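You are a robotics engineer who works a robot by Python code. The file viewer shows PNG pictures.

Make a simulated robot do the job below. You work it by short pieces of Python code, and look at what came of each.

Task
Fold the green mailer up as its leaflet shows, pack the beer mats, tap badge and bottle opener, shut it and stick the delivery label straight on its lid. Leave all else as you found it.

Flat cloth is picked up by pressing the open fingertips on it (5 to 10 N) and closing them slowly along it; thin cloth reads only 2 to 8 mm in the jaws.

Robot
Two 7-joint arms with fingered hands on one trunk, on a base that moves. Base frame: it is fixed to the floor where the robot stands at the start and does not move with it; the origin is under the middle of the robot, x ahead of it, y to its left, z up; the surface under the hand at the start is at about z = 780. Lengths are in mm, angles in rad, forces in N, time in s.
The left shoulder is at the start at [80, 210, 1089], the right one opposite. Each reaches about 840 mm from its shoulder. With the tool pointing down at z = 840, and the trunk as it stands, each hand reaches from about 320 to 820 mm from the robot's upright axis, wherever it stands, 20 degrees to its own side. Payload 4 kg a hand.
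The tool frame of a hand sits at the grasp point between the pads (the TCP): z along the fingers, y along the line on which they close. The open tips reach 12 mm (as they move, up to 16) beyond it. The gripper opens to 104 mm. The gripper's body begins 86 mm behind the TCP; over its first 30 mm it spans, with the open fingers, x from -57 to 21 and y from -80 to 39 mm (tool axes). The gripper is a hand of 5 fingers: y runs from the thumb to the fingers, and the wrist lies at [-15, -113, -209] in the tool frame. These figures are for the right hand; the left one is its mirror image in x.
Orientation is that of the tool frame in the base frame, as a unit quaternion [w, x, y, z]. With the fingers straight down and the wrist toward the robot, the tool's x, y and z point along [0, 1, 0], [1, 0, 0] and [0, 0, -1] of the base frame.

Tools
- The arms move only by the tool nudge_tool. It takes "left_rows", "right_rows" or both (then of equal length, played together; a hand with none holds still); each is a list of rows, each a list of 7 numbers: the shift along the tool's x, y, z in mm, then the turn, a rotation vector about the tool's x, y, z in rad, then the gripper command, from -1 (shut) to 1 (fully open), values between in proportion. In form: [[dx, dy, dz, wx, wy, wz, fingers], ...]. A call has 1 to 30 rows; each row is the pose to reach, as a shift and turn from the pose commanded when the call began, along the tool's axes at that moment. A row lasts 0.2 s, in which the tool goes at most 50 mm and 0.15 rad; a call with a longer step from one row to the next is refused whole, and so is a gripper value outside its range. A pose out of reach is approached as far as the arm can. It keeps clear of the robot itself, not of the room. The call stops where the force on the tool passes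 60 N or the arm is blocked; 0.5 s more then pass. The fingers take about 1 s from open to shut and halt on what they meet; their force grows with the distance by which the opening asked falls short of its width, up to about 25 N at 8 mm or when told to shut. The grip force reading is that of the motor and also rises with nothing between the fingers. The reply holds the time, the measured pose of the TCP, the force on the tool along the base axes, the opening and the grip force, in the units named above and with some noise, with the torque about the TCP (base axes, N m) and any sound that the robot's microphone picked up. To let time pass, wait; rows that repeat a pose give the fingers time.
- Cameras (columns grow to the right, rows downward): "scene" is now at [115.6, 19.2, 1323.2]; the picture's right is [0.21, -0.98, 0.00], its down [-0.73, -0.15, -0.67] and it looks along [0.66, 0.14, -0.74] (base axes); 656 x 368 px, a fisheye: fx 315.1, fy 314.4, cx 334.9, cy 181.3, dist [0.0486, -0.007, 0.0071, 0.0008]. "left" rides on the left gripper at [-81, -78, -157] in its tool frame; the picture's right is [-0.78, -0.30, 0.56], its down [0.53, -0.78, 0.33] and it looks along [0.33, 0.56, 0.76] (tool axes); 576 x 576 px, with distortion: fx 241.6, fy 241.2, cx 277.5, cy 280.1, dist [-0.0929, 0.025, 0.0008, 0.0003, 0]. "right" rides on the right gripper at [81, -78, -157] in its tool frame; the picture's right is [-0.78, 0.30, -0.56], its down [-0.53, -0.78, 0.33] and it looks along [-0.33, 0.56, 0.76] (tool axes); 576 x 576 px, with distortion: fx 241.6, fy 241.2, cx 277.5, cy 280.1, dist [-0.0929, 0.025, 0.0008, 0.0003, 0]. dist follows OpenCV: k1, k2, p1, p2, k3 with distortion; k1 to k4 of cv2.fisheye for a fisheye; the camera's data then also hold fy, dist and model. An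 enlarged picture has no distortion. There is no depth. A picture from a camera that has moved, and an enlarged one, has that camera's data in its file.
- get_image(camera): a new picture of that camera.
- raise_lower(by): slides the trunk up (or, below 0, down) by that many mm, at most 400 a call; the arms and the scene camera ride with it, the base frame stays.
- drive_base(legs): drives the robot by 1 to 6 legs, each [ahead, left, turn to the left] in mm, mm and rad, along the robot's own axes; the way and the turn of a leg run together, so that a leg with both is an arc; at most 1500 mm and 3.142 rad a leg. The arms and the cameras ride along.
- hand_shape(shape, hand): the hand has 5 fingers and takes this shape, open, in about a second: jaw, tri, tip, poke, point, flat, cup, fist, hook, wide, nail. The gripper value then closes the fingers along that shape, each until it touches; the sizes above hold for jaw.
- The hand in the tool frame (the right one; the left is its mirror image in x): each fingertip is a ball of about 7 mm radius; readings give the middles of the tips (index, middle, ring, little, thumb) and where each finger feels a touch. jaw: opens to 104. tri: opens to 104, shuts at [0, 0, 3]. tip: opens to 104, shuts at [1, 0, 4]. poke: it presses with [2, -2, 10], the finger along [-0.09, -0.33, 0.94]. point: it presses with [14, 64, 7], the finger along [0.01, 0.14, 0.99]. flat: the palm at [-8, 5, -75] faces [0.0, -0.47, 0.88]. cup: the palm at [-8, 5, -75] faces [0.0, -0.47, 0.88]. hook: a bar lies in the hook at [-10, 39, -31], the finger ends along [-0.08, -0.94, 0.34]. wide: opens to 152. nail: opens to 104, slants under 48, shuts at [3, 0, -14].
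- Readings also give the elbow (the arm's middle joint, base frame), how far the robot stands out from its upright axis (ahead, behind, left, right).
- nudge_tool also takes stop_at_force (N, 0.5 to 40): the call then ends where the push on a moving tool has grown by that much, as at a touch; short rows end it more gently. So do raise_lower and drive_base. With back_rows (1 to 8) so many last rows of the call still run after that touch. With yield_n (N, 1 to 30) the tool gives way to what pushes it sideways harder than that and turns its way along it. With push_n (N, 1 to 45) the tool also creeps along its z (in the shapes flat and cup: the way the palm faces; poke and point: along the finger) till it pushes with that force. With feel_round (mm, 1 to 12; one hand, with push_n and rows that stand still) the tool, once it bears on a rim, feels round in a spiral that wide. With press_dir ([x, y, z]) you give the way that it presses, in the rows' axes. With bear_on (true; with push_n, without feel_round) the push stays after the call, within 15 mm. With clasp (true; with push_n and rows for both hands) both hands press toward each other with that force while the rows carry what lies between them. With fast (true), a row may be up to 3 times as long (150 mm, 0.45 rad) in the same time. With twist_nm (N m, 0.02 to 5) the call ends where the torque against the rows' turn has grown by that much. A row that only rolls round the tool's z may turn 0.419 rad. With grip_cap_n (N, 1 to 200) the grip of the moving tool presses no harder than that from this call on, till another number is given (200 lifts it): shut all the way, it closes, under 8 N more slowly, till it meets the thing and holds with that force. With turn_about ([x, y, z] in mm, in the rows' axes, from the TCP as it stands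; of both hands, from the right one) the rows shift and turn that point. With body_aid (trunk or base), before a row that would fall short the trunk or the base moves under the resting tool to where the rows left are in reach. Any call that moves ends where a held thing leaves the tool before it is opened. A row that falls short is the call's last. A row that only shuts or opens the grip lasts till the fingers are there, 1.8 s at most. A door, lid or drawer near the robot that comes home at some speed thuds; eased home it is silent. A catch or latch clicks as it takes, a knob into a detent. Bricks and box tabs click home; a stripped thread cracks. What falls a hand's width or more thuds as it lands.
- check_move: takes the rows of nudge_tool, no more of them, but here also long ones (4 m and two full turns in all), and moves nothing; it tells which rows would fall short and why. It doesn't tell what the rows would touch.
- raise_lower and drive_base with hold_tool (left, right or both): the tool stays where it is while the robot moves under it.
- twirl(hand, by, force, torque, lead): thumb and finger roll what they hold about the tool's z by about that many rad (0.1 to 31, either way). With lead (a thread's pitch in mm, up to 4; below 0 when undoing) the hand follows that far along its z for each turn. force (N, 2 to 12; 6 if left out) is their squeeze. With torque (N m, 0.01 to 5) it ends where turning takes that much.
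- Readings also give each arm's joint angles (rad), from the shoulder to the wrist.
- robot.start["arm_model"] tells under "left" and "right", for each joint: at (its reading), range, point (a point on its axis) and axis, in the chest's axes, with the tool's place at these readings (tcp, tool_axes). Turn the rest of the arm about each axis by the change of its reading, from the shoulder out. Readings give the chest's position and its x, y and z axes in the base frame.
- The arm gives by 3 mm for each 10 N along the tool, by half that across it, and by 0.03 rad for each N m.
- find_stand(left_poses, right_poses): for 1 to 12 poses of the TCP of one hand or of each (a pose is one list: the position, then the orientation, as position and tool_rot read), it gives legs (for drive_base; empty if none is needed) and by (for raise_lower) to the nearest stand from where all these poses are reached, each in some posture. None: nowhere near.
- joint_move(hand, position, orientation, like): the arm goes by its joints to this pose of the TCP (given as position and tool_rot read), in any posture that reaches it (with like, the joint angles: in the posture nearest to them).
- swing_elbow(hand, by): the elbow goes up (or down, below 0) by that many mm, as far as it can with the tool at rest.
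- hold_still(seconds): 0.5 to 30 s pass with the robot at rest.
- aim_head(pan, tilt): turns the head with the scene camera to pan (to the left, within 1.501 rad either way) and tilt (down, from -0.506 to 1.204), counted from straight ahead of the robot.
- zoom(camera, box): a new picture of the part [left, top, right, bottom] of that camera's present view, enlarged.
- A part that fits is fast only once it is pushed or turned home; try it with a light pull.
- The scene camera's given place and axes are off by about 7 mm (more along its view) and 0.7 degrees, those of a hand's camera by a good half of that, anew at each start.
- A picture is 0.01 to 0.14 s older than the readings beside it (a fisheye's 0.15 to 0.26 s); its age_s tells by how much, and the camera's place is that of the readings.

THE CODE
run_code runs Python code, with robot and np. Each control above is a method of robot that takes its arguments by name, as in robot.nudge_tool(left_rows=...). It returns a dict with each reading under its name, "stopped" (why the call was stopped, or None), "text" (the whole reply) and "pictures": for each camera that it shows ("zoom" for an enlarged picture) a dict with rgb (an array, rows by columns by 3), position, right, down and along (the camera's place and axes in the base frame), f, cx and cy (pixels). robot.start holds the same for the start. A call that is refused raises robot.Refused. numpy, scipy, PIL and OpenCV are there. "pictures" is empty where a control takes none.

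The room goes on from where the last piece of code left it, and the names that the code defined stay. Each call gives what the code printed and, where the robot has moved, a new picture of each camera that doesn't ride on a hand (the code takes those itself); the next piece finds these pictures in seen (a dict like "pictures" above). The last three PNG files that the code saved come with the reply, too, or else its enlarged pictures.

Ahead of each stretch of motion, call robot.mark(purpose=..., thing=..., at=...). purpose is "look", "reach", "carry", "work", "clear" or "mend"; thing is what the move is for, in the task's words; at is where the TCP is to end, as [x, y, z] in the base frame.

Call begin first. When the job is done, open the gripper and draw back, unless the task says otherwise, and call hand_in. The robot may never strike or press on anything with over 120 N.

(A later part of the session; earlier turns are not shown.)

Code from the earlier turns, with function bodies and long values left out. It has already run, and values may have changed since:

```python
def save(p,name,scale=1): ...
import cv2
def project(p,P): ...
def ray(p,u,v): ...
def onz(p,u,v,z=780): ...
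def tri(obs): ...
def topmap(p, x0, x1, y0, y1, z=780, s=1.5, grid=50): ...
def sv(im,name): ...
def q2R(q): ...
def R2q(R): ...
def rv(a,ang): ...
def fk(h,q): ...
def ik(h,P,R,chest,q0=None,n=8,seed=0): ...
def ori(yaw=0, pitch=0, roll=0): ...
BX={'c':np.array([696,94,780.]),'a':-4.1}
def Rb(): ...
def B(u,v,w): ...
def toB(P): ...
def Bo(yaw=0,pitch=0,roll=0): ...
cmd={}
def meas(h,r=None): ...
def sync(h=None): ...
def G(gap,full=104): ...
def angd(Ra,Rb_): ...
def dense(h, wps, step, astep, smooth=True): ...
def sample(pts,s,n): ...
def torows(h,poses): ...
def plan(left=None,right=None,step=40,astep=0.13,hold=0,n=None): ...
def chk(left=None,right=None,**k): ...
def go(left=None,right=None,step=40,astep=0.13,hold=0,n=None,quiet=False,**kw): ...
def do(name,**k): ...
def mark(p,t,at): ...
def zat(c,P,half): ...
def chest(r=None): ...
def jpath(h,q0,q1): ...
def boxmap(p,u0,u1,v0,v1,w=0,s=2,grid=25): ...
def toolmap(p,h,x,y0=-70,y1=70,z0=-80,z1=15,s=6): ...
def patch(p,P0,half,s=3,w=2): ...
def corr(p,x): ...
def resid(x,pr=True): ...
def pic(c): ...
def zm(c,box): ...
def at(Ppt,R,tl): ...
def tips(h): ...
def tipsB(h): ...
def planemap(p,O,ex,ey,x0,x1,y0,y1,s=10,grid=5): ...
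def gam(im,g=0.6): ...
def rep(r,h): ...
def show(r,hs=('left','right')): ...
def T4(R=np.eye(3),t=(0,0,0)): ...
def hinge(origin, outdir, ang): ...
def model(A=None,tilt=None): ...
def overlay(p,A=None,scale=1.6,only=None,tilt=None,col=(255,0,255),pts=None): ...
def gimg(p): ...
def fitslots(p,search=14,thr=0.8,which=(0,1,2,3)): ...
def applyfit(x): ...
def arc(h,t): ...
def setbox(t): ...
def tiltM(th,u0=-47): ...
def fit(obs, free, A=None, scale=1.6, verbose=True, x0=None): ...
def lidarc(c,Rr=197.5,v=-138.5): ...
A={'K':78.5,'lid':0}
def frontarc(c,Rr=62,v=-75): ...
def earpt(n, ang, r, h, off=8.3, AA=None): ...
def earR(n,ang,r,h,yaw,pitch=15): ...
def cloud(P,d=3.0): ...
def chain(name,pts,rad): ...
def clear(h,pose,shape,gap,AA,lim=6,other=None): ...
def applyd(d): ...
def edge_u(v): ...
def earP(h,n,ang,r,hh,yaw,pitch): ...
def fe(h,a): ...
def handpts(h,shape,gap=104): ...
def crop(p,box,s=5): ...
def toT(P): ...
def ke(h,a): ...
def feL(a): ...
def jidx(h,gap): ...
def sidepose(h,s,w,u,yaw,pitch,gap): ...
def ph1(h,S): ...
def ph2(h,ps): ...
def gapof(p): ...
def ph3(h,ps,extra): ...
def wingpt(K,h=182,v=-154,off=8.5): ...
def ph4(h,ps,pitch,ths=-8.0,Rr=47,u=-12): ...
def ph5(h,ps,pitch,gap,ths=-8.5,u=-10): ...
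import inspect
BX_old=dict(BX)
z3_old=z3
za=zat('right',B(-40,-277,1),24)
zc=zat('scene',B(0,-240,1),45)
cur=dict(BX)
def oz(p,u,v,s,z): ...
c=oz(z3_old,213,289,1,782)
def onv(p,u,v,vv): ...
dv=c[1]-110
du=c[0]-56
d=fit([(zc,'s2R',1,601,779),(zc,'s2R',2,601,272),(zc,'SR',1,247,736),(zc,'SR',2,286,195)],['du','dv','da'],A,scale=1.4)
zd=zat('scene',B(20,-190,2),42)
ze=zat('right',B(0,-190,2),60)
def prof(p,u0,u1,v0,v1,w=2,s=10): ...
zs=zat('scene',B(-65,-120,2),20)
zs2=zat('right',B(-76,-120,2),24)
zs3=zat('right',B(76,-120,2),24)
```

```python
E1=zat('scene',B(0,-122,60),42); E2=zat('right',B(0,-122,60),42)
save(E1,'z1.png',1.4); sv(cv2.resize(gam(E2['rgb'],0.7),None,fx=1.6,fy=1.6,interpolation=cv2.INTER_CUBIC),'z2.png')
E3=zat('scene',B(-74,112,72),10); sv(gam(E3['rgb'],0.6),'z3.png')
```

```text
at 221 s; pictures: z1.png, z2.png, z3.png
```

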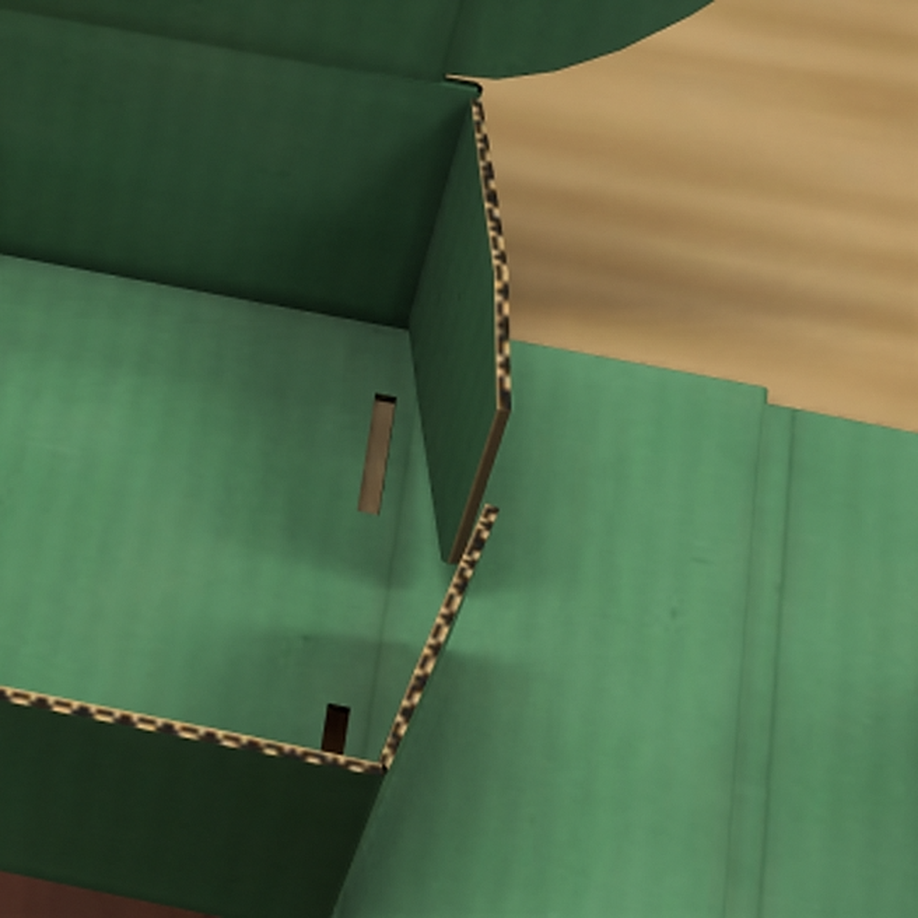

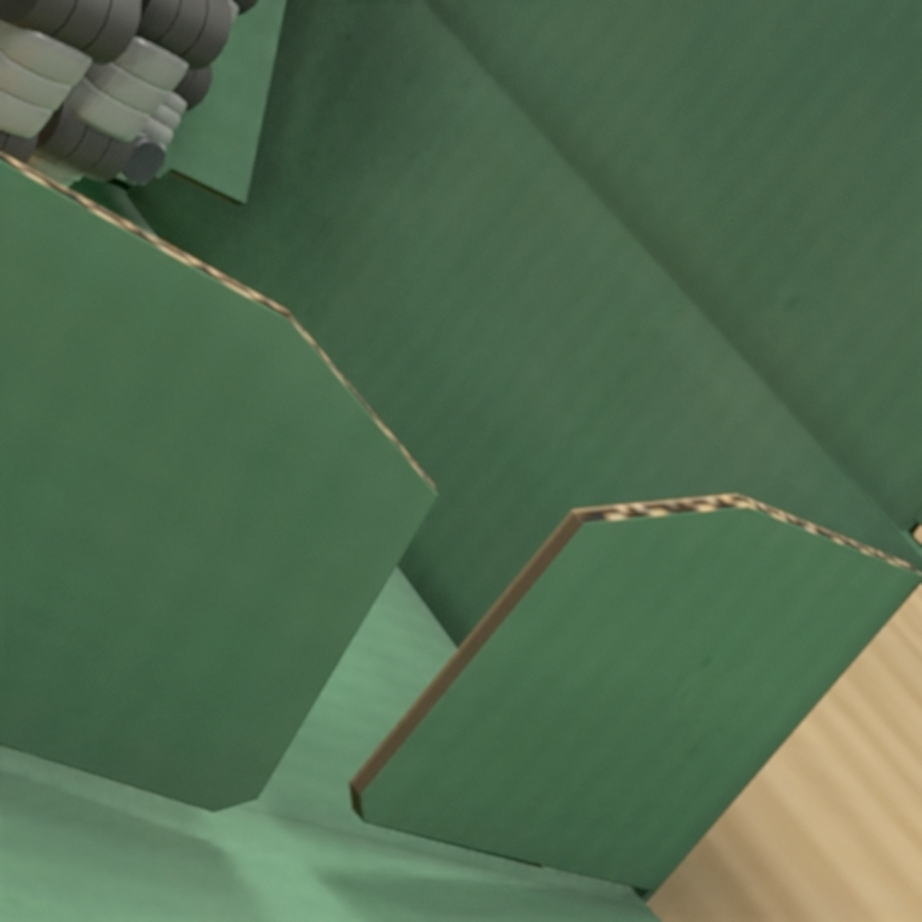

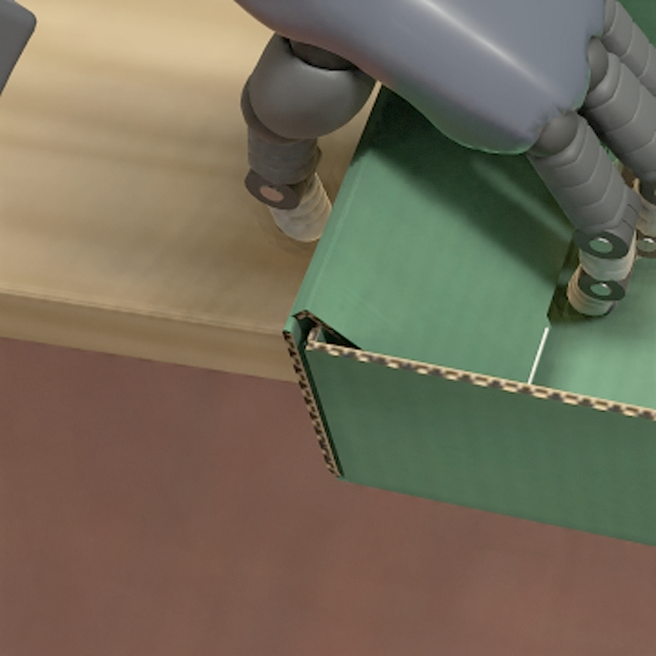

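```python
def T2(*obs):
    P,e=tri([(p,(u+.5)/s-.5,(v+.5)/s-.5) for p,u,v,s in obs]); return toB(P).round(1),e
print('back ear tip top (outer)',T2((E1,511,408,1.4),(E2,585,521,1.6)))
print('back ear chamfer start (outer)',T2((E1,507,268,1.4),(E2,741,505,1.6)))
print('back ear hinge top',T2((E1,483,103,1.4),(E2,921,577,1.6)))
print('back ear tip low (outer)',T2((E1,460,563,1.4),(E2,358,793,1.6)))
print('front ear tip top (outer)',T2((E1,498,510,1.4),(E2,435,494,1.6)))
E4=zat('left',B(-76,116,74),24); sv(cv2.resize(gam(E4['rgb'],0.6),None,fx=1.6,fy=1.6,interpolation=cv2.INTER_CUBIC),'z1.png')
print(E3['f'],E4['f'])
sv(cv2.resize(gam(E3['rgb'],0.6)[280:400,250:370],None,fx=7,fy=7,interpolation=cv2.INTER_CUBIC),'z2.png')
E5=zat('right',B(-76,116,74),24); sv(cv2.resize(gam(E5['rgb'],0.6),None,fx=1.6,fy=1.6,interpolation=cv2.INTER_CUBIC),'z3.png')
```

```text
back ear tip top (outer) (array([  11.9, -131.9,   63.6]), [0.8, 0.8])
back ear chamfer start (outer) (array([  38. , -126.2,   73.3]), [1.4, 1.4])
back ear hinge top (array([  82.9, -117.8,   71.5]), [0.2, 0.2])
back ear tip low (outer) (array([   6.6, -131.9,   13.5]), [1.1, 1.1])
front ear tip top (outer) (array([  -9.9, -132.4,   59.3]), [0.8, 0.8])
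2447.2 2827.0
at 221 s; pictures: z1.png, z2.png, z3.png
```

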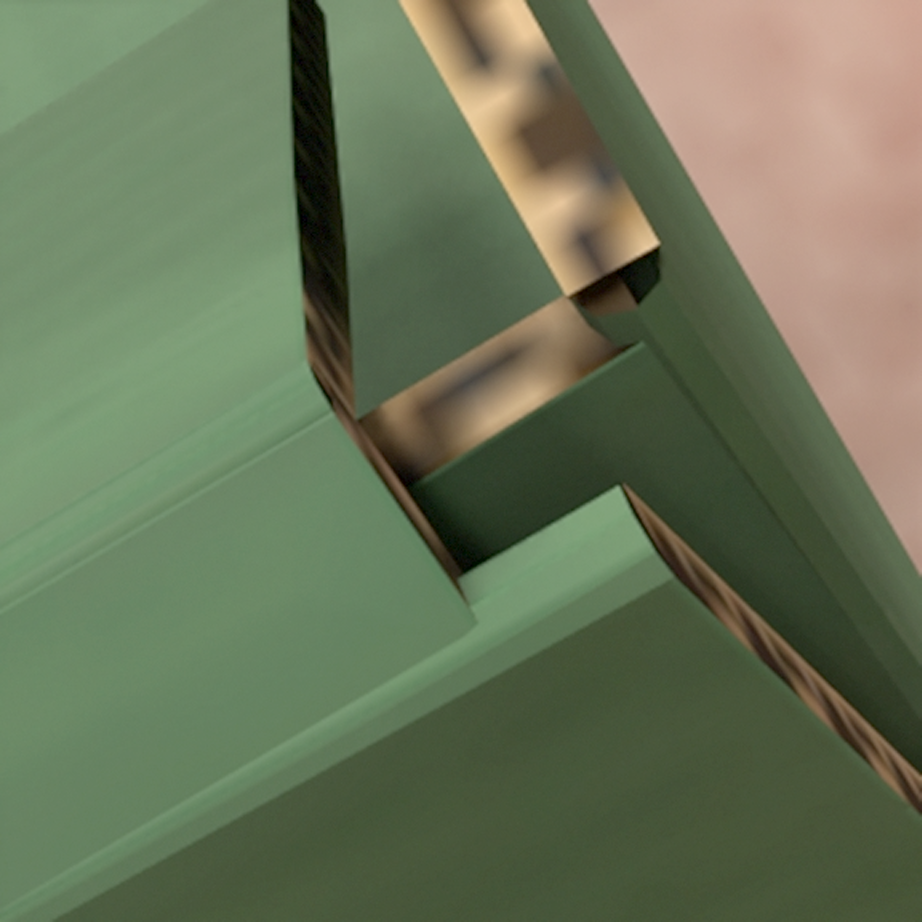

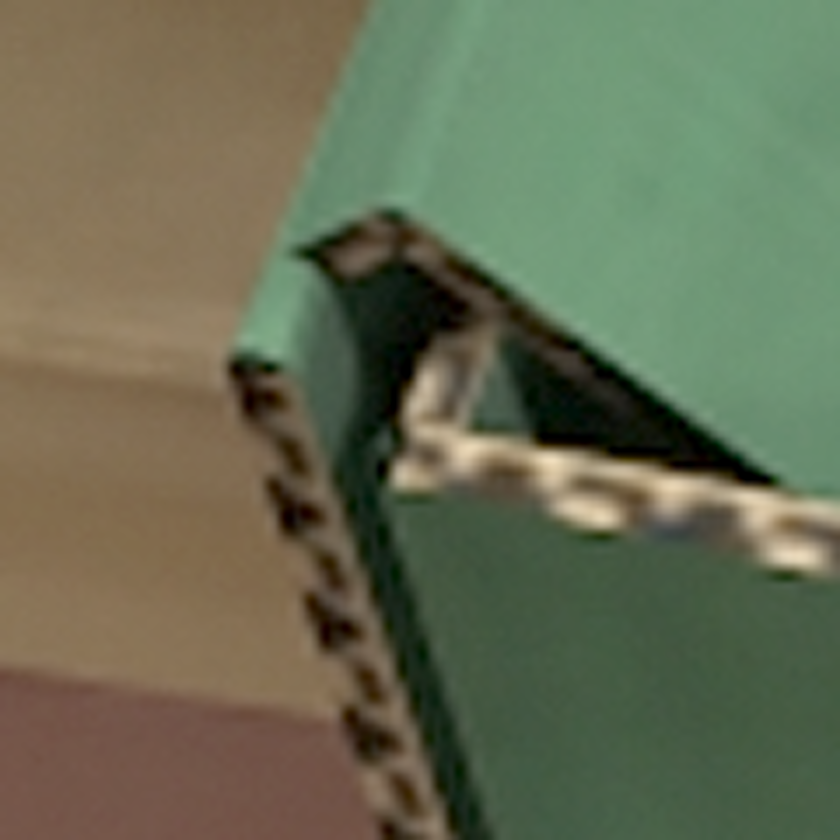

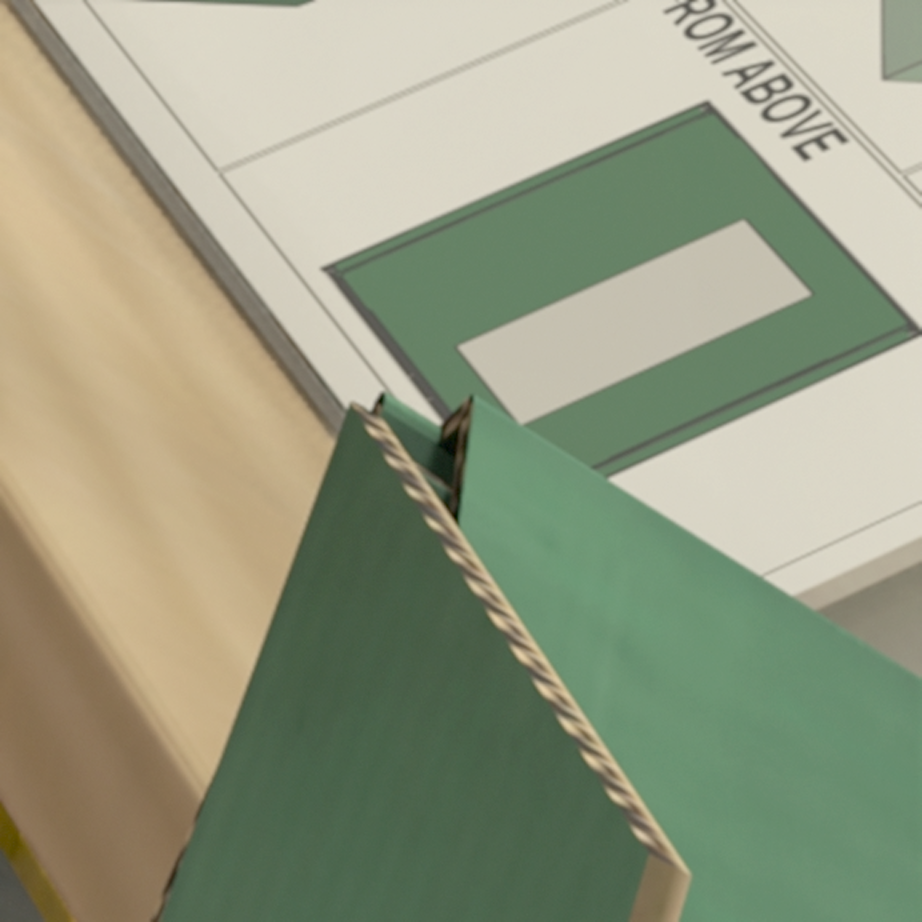

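```python
A.update(s1L=52,s2L=90,eKR=79)
earv=lambda u: np.interp(u,[10,83],[-131,-117])
Rr=Bo(88,12,12)
print(Rb().T@Rr)
def earpose(u,w,gap,v=None,R=Rr):
    return (B(u,earv(u) if v is None else v,w),R,G(gap))
for ro in (12,-12):
    Rr=Bo(88,12,ro)
    for pose,g,K in [(earpose(26,100,44,R=Rr),44,85),(earpose(26,52,44,R=Rr),44,85),(earpose(20,45,0,-120,R=Rr),0,92)]:
        print(ro,toB(pose[0]),clear('right',pose[:2],'jaw',g,dict(A,K=K,eKR=79 if K==85 else 87),lim=10,other=('left',meas('left'),'jaw',70)))
print(tipsB('left'),toB(meas('left')[0]))
```

```text
[[-1.   0.  -0.2]
 [-0.   1.   0.2]
 [ 0.2  0.2 -1. ]]
12 [  26.  -127.9  100. ] lit/lid:-4 palm/lid:2 ring/wR:9 lit/wR:-9 palm/wR:-8
12 [  26.  -127.9   52. ] lit/K:-2 lit/eKR:7 ring/lid:7 lit/lid:-7 palm/lid:0 ring/wR:6 lit/wR:-11 palm/wR:-12
12 [  20. -120.   45.] ring/K:9 lit/K:-7 idx/eKR:-1 mid/eKR:-2 ring/eKR:-2 lit/eKR:-4 th/eKR:0 ring/lid:-3 lit/lid:-9 palm/lid:-6 ring/wR:-3 lit/wR:-9 palm/wR:-20 wrist/wR:6
-12 [  26.  -127.9  100. ] 
-12 [  26.  -127.9   52. ] lit/eKR:8
-12 [  20. -120.   45.] lit/K:7 idx/eKR:-1 mid/eKR:-3 ring/eKR:-4 lit/eKR:-6 th/eKR:1 lit/lid:8 lit/wR:7
[[ -5.9  60.4   9.7]
 [ 10.8  58.5  10.3]
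 [ 28.2  63.7  14.8]
 [ 41.9  62.8  27.3]
 [ -3.7 146.5  19.3]] [ -2.4 103.2  17.5]
at 221 s; pictures: none, as the robot has not moved
```

```python
sync('right')
Rr=Bo(88,10,-15)
way=[(B(-8,-235,122),Bo(70,22,-8),G(70)),(B(22,-140,108),Rr,G(44)),earpose(24,88,44,R=Rr),earpose(24,52,44,R=Rr)]
for w_ in way: print(clear('right',w_[:2],'jaw',50,A,lim=8,other=('left',meas('left'),'jaw',70)))
rr=chk(right=way)
if 'every row' in rr['text']:
    mark('mend','green mailer back wall ear',way[-1][0])
    r=go(right=way,step=30,stop_at_force=None) if False else go(right=way,step=30)
    sv(overlay(pic('scene'),A,1.6),'s.png')
    z=zat('scene',B(20,-122,50),42); save(z,'z1.png',1.2)
```

```text
every row is in reach
right fingertips at the last pose, as now bent (base frame): [[551.0, 44.0, 840.0], [568.0, 45.0, 843.0], [583.0, 45.0, 851.0], [594.0, 37.0, 870.0], [566.0, -71.0, 821.0]]
t 223.4 stopped: 
  right B [  24.6 -123.9   51.5] F_B [-0.3 -0.6 -0.1] T [-0.03, 0.02, 0.02] gap 42.8 gf 0.1 elbow [ 271. -206.  874.] q [ 0.31  0.32 -0.11  1.68  0.83 -1.62 -1.38]
   touch None meanF None idx,thumb [ 20.9 -96.5  50.8] [  24.4 -150.6   43.4] []
at 223 s; pictures: scene, s.png, z1.png
```

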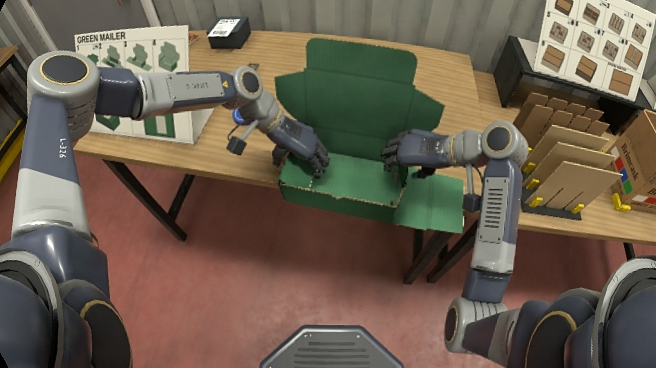

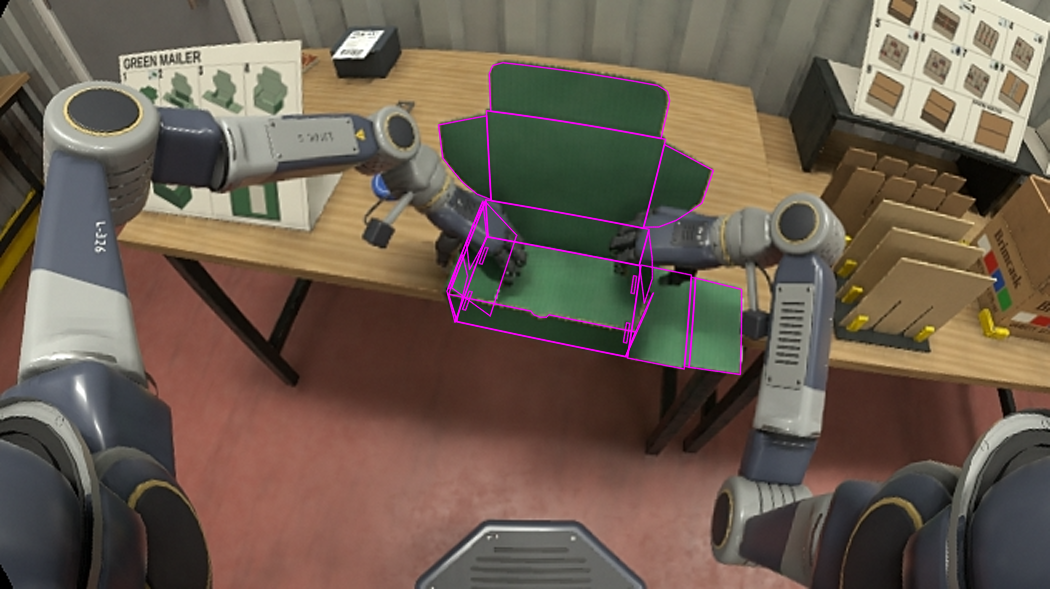

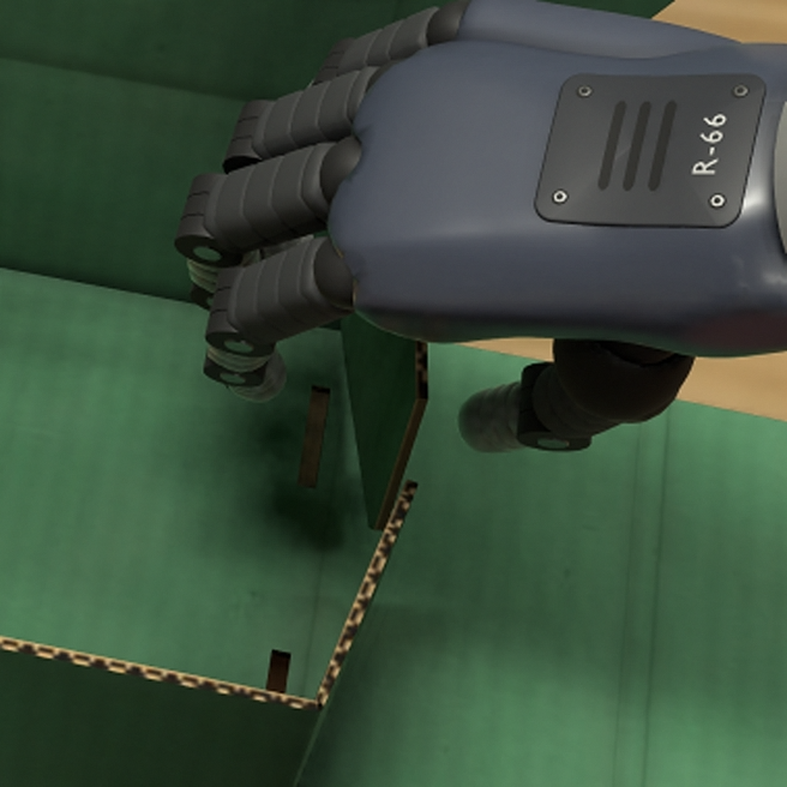

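```python
P,R=cmd['right']
mark('mend','green mailer back wall ear',B(18,-123,44))
r=go(right=[(P,R,-1)],n=1,quiet=True); show(r,['right'])
P2=P+Rb()@np.array([-5.5,2,-7])
r=go(right=[(P2,R,-1)],n=3,stop_at_force=8)
r=go(right=[(cmd['right'][0],cmd['right'][1],-1)],n=2,push_n=8,bear_on=True,press_dir=(cmd['right'][1].T@(Rb()@np.array([-0.3,0,-0.95]))).tolist())
A2=dict(A,K=90,eKR=84)
sv(overlay(pic('scene'),A2,1.6),'s.png')
z=zat('scene',B(20,-122,50),42); sv(overlay(z,A2,1.2),'z1.png')
```

```text
t 225.3 stopped: 
  right B [  24.5 -123.9   51.8] F_B [-0.8  0.7 -0.4] T [-0.01, -0.01, 0.16] gap 6.3 gf 25.4 elbow [ 271. -206.  874.] q [ 0.31  0.32 -0.11  1.68  0.83 -1.62 -1.38]
   touch [None, [-12.6, -2.4, 3.4], [-29.3, 3.3, -0.4], [-42.2, 7.2, -11.4], [1.9, -10.2, 3.2]] meanF [-0.2  0.5  0.1] idx,thumb [  19.6 -119.8   47.5] [  25.1 -138.5   47. ] []
t 226.4 stopped: 
  right B [  18.  -121.2   47.6] F_B [-0.2  1.8  3.5] T [-0.06, -0.12, 0.14] gap 2.9 gf 25.2 elbow [ 265. -207.  868.] q [ 0.31  0.3  -0.12  1.7   0.83 -1.61 -1.39]
   touch [[3.6, -2.6, 1.9], [-10.9, -1.9, 3.7], [-28.0, 2.1, -1.8], [-42.9, 5.2, -13.8], [1.0, -4.7, 1.9]] meanF None idx,thumb [  15.1 -118.3   44.7] [  17.7 -131.3   45. ] []
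t 227.4 stopped: 
  right B [  16.1 -121.3   45.8] F_B [1.3 1.6 4.5] T [-0.07, -0.11, 0.15] gap 2.9 gf 24.8 elbow [ 260. -204.  869.] q [ 0.31  0.29 -0.12  1.7   0.83 -1.6  -1.39]
   touch [[3.8, -2.4, 1.6], [-11.5, 0.3, 2.2], [-28.3, 2.0, -2.3], [-43.3, 4.8, -14.0], [0.9, -5.6, 1.9]] meanF [0.1 2.4 4.1] idx,thumb [  13.1 -118.4   42.9] [  15.8 -131.4   43.2] []
   {'right_still pressing with': 8}
at 228 s; pictures: scene, s.png, z1.png
```

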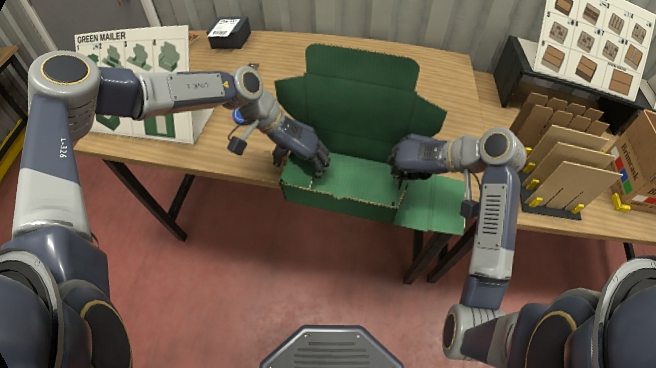

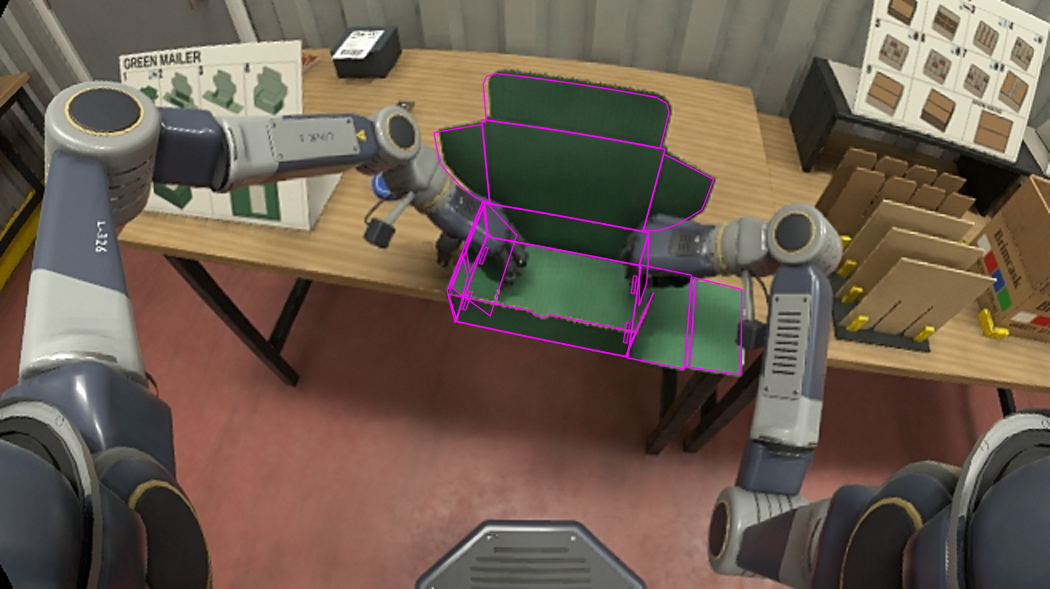

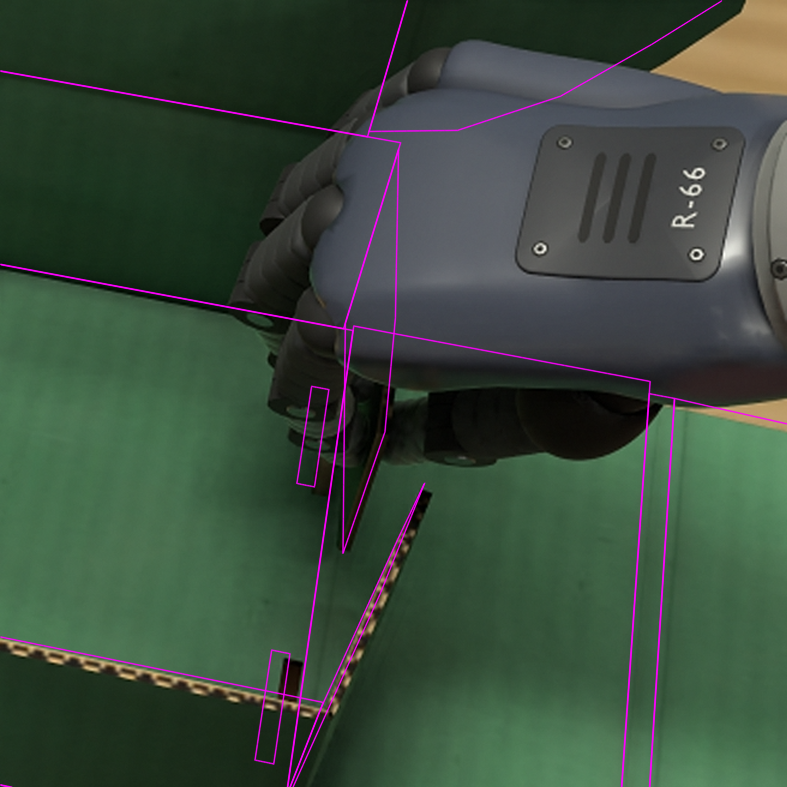

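```python
A.update(K=89,eKR=84)
x=fitslots(zat('scene',B(0,-112,2),55),which=(1,3),thr=0.4)
ps=pic('scene')
BX['c']=B(-1.5,-2.7,0)
sync('left')
Rl=Bo(-90,4,28)
way=[(B(8,109,24),Bo(-90,0,12),G(58)),(B(25,115.5,29),Rl,G(34))]
for w_,g in zip(way,(58,34)): print(clear('left',w_[:2],'jaw',g,dict(A,s1L=66,s2L=100),lim=6,other=('right',meas('right'),'jaw',2)))
rr=chk(left=way)
if 'every row' in rr['text']:
    mark('mend','green mailer left inner panel',B(25,115.5,18))
    r=go(left=way+[(way[-1][0],Rl,G(20)),(way[-1][0],Rl,-1)],n=8,hold=1,grip_cap_n=16)
    show(r,['right'])
    z=zat('scene',B(-30,110,40),28); sv(gam(z['rgb'],0.7),'z1.png')
    zl=zat('left',B(-30,113,70),110); sv(cv2.resize(gam(zl['rgb'],0.7),None,fx=1.5,fy=1.5),'z2.png')
```

```text
[]

idx/s2L:-1 mid/s2L:1 ring/s2L:3
every row is in reach
left fingertips at the last pose, as now bent (base frame): [[536.0, 181.0, 805.0], [551.0, 185.0, 812.0], [564.0, 186.0, 824.0], [571.0, 184.0, 843.0], [530.0, 266.0, 803.0]]
t 230.1 stopped: 
  left B [ 23.6 116.4  26.6] F_B [ 0.1 -6.1 -1.6] T [0.3, 0.25, -0.14] gap 42.0 gf 16.0 elbow [ 202.  459. 1140.] q [ 0.68  1.46 -2.07  1.38 -0.65  0.49  1.2 ]
   touch [[-7.9, 31.2, 5.6], [12.6, 33.7, 1.7], [26.4, 33.2, 3.3], None, [-1.2, -15.1, 1.5]] meanF [ 0.1 -4.8 -1.3] idx,thumb [19.8 86.3 21.6] [ 24.5 136.5  23.5] []
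   {'right_still pressing with': 8}
t 230.1 stopped: 
  right B [  17.1 -117.4   42.1] F_B [1.2 2.7 8.5] T [-0.06, -0.15, 0.19] gap 2.8 gf 25.2 elbow [ 262. -204.  870.] q [ 0.31  0.28 -0.12  1.7   0.83 -1.59 -1.4 ]
   touch [[4.0, -2.0, 2.2], [-12.4, 0.1, 1.8], [-29.2, 1.9, -0.6], [-43.5, 5.0, -13.3], [-0.4, -5.7, 2.5]] meanF [1.  2.9 8.2] idx,thumb [  14.1 -114.5   39.2] [  17.  -126.2   39.3] []
   {'right_still pressing with': 8}
at 230 s; pictures: scene, z1.png, z2.png
```

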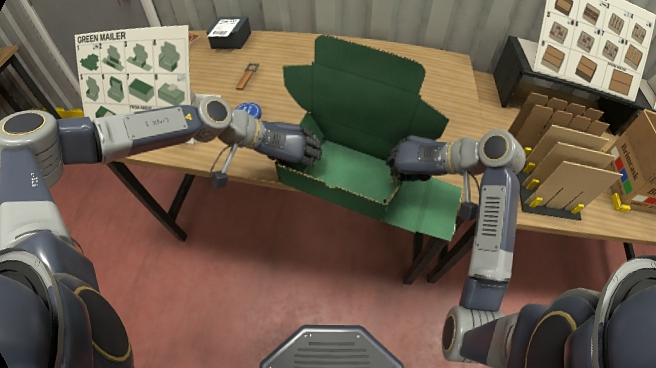

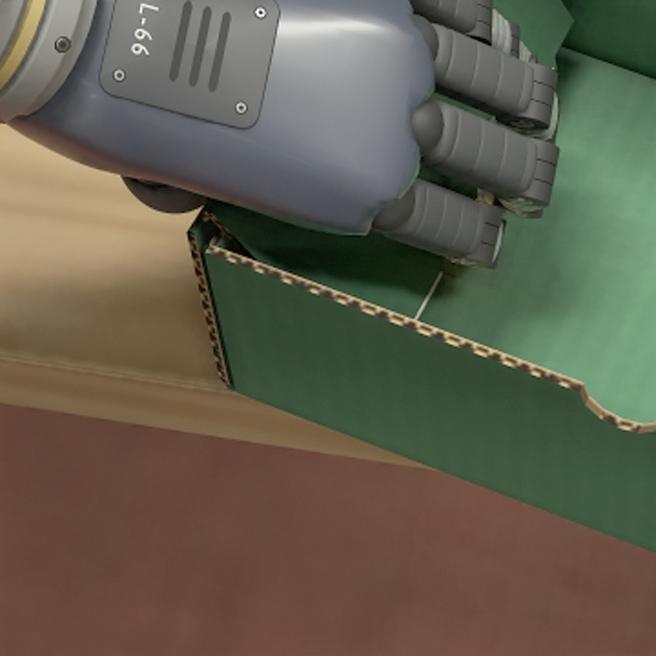

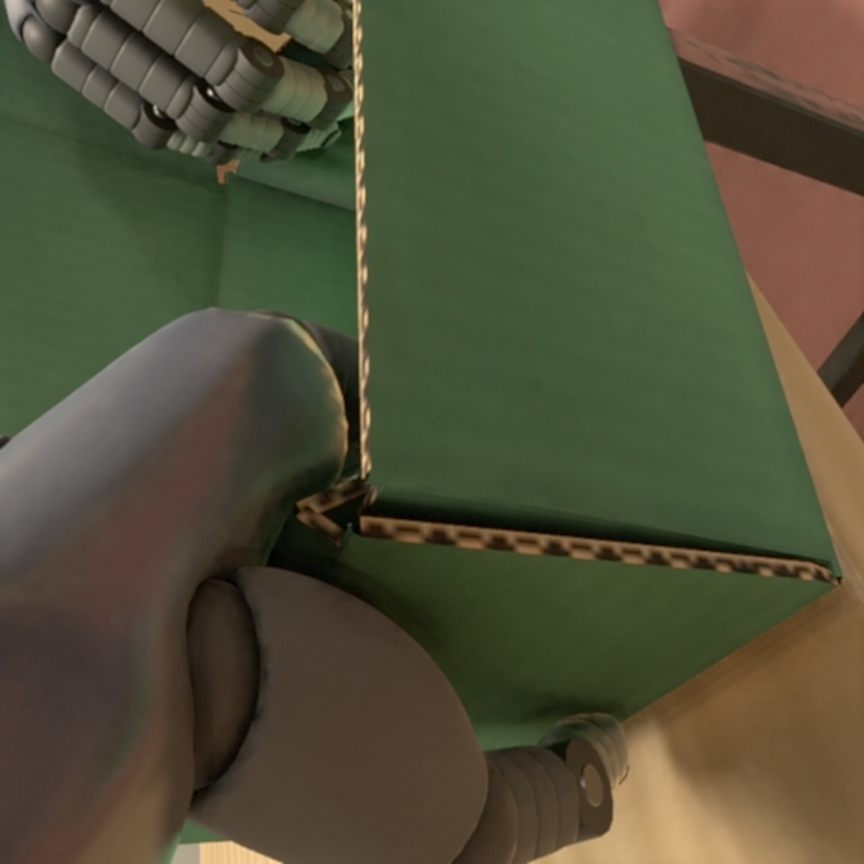

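```python
pr=pic('right'); sv(cv2.resize(gam(pr['rgb'],0.7),None,fx=1.6,fy=1.6),'r.png')
zr=zat('right',B(50,110,40),70); sv(cv2.resize(gam(zr['rgb'],0.6),None,fx=1.6,fy=1.6),'z1.png')
z=zat('scene',B(70,90,40),40); sv(cv2.resize(gam(z['rgb'],0.6),None,fx=1.4,fy=1.4),'z2.png')
ps=pic('scene'); sv(overlay(ps,A,1.6),'s.png')
```

```text
at 230 s; pictures: z1.png, z2.png, s.png
```

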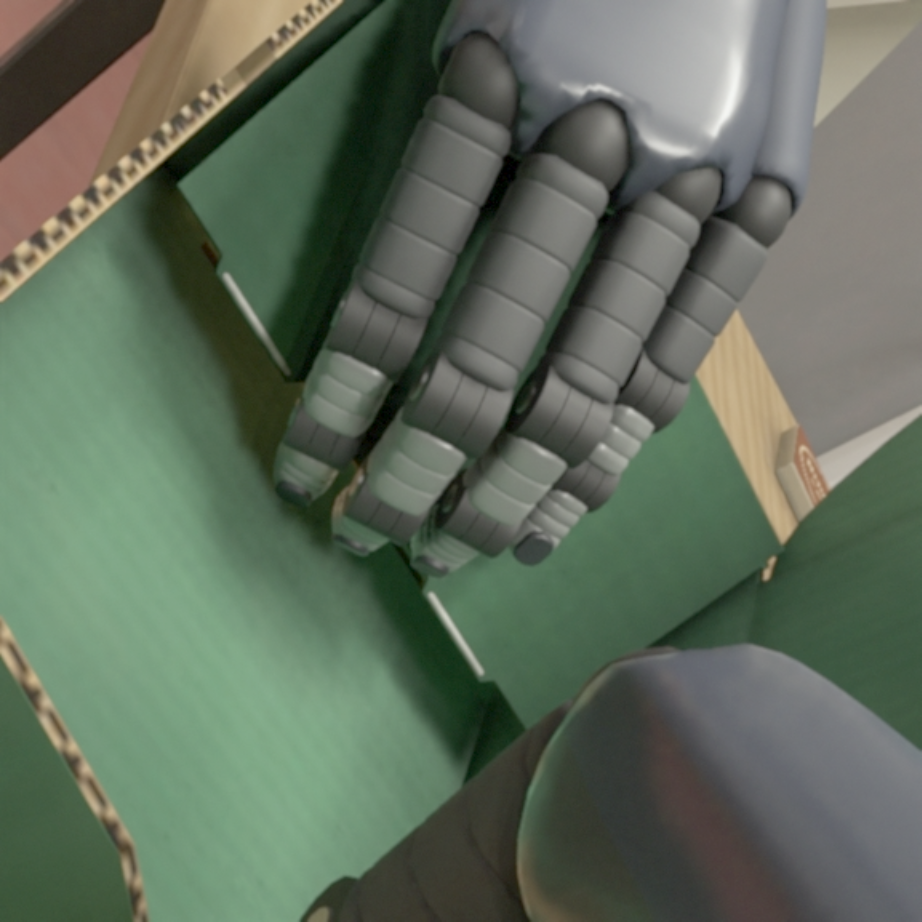

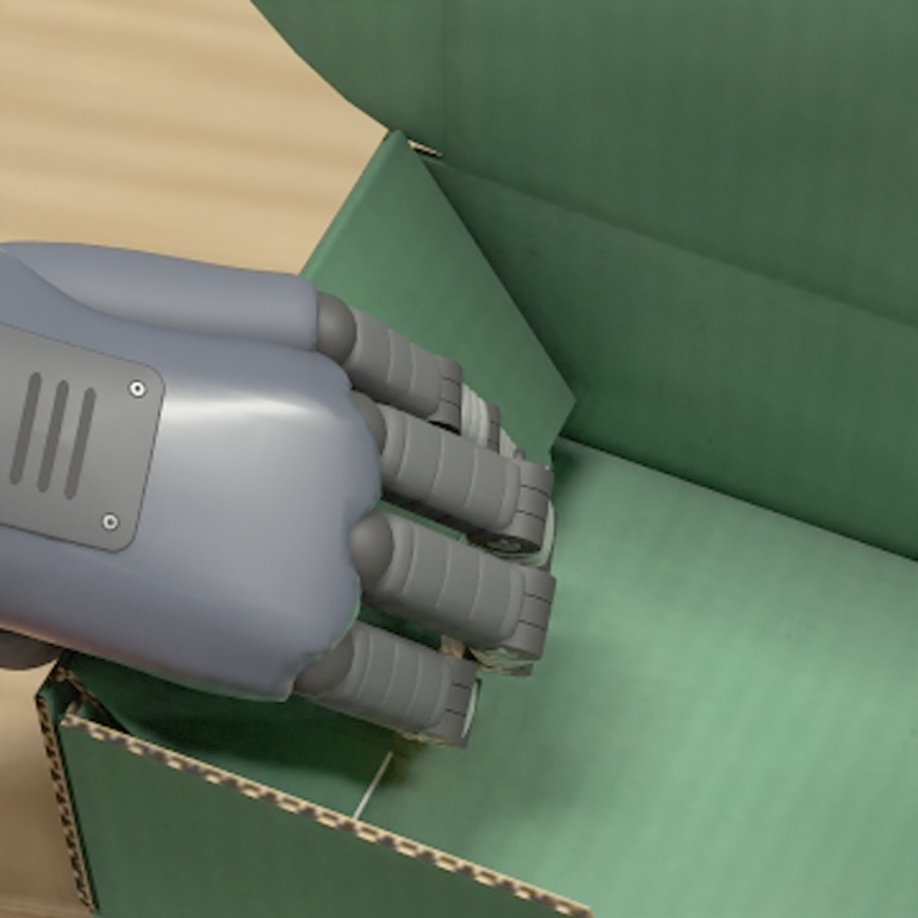

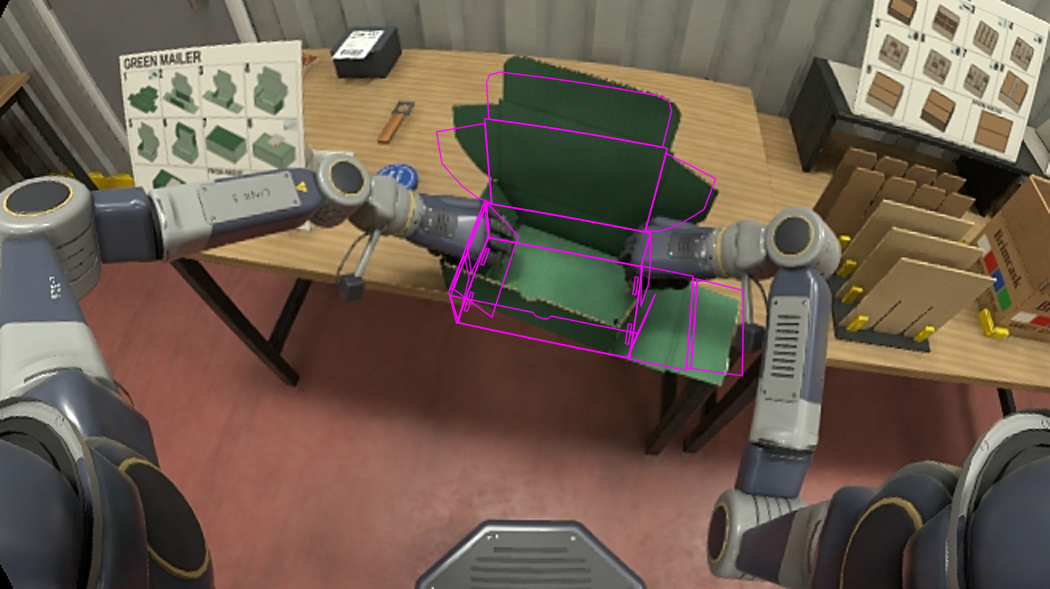

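```python
d=fit([(ps,'s2R',1,721,385),(ps,'s2R',2,738,293),(ps,'wL',5,453,105),(ps,'wR',5,719,192),(ps,'F',7,443,256),(ps,'F',1,624,323)],['du','dv','da','K'],A,scale=1.6)
applyd(d)
Z1=zat('scene',B(76,100,70),28); sv(overlay(Z1,A,1.4),'z1.png')
Z2=zat('right',B(76,114,78),24); sv(cv2.resize(gam(Z2['rgb'],0.6),None,fx=1.6,fy=1.6,interpolation=cv2.INTER_CUBIC),'z2.png')
sv(overlay(pic('scene'),A,1.6),'s.png')
```

```text
{'du': 75.1, 'dv': 8.8, 'da': -22.3, 'K': 103.1} res px [-20.0, -1.0, 3.0, 16.0, 18.0, -9.0, -14.0, 12.0, 159.0, 43.0, -166.0, -107.0]
at 230 s; pictures: z1.png, z2.png, s.png
```

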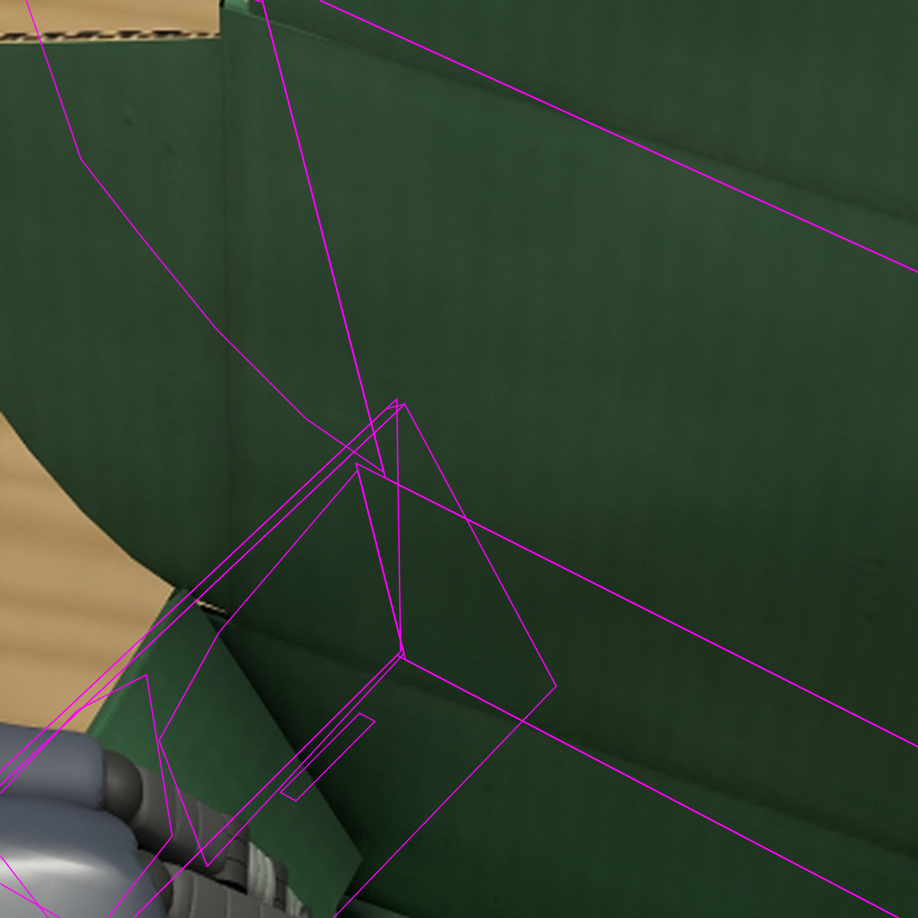

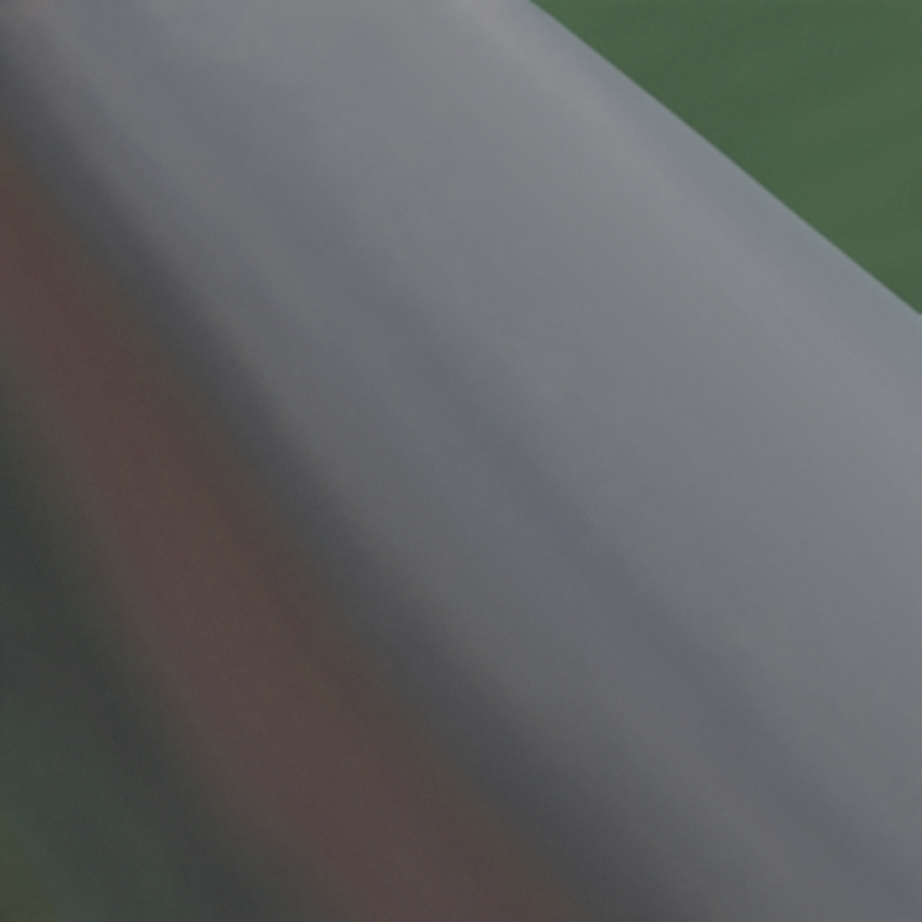

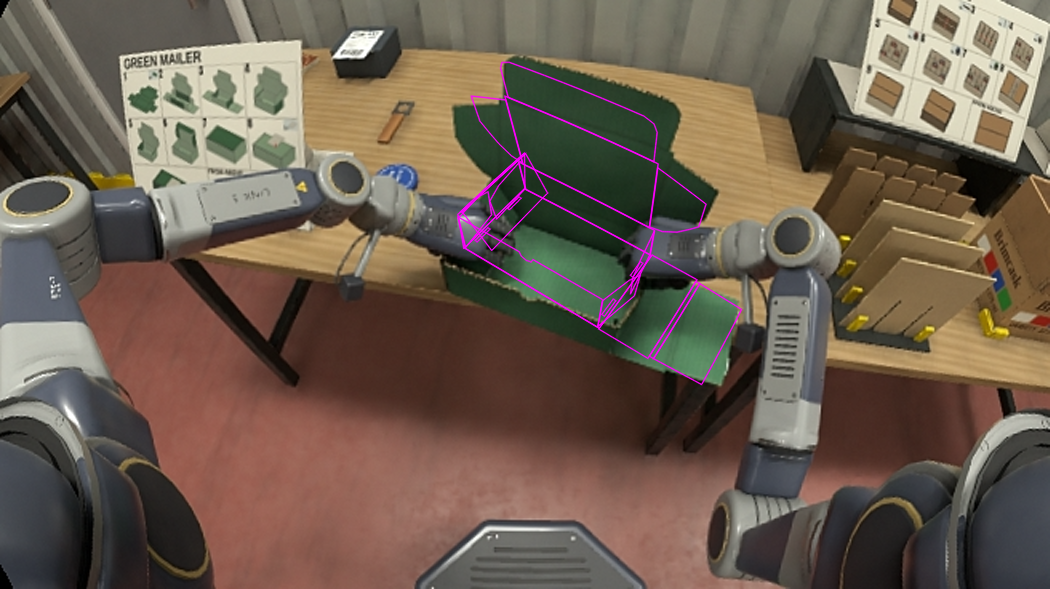

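```python
src=inspect.getsource(model)
src=src.replace("BX['c']+[0,0,1.0]","BX['c']+[0,0,2.0]").replace("(0,118.5*s)","(0,119.2*s)").replace("[(0,-78),(77.5,-78),(77.5,78),(0,78)]","[(0,-78),(75.2,-78),(75.2,78),(0,78)]").replace("hinge((77.5,0)","hinge((75.2,0)").replace("[(0,-74),(6.5,-74),(6.5,74),(0,74)]","[(0,-74),(6.9,-74),(6.9,74),(0,74)]").replace("hinge((6.5,0)","hinge((6.9,0)").replace("(72.5,-70.5),(72.5,70.5)","(73.6,-70.5),(73.6,70.5)")
MODELSRC=src; exec(src)
A['K']=90
d=fit([(ps,'s2R',1,721,385),(ps,'s2R',2,738,293),(ps,'wL',5,453,105),(ps,'wR',5,719,192),(ps,'F',1,443,256),(ps,'F',7,617,326)],['du','dv','da','K'],A,scale=1.6)
applyd(d)
Z1=zat('scene',B(76,100,70),28); sv(overlay(Z1,A,1.4),'z1.png')
Z2=zat('right',B(76,114,78),24); sv(cv2.resize(gam(Z2['rgb'],0.6),None,fx=1.6,fy=1.6,interpolation=cv2.INTER_CUBIC),'z2.png')
sv(overlay(pic('scene'),A,1.6),'s.png')
```

```text
{'du': -41.8, 'dv': -15.8, 'da': 11.5, 'K': 93.0} res px [1.0, -1.0, 4.0, 9.0, -0.0, 4.0, -4.0, -5.0, 3.0, 1.0, -1.0, -5.0]
at 230 s; pictures: z1.png, z2.png, s.png
```

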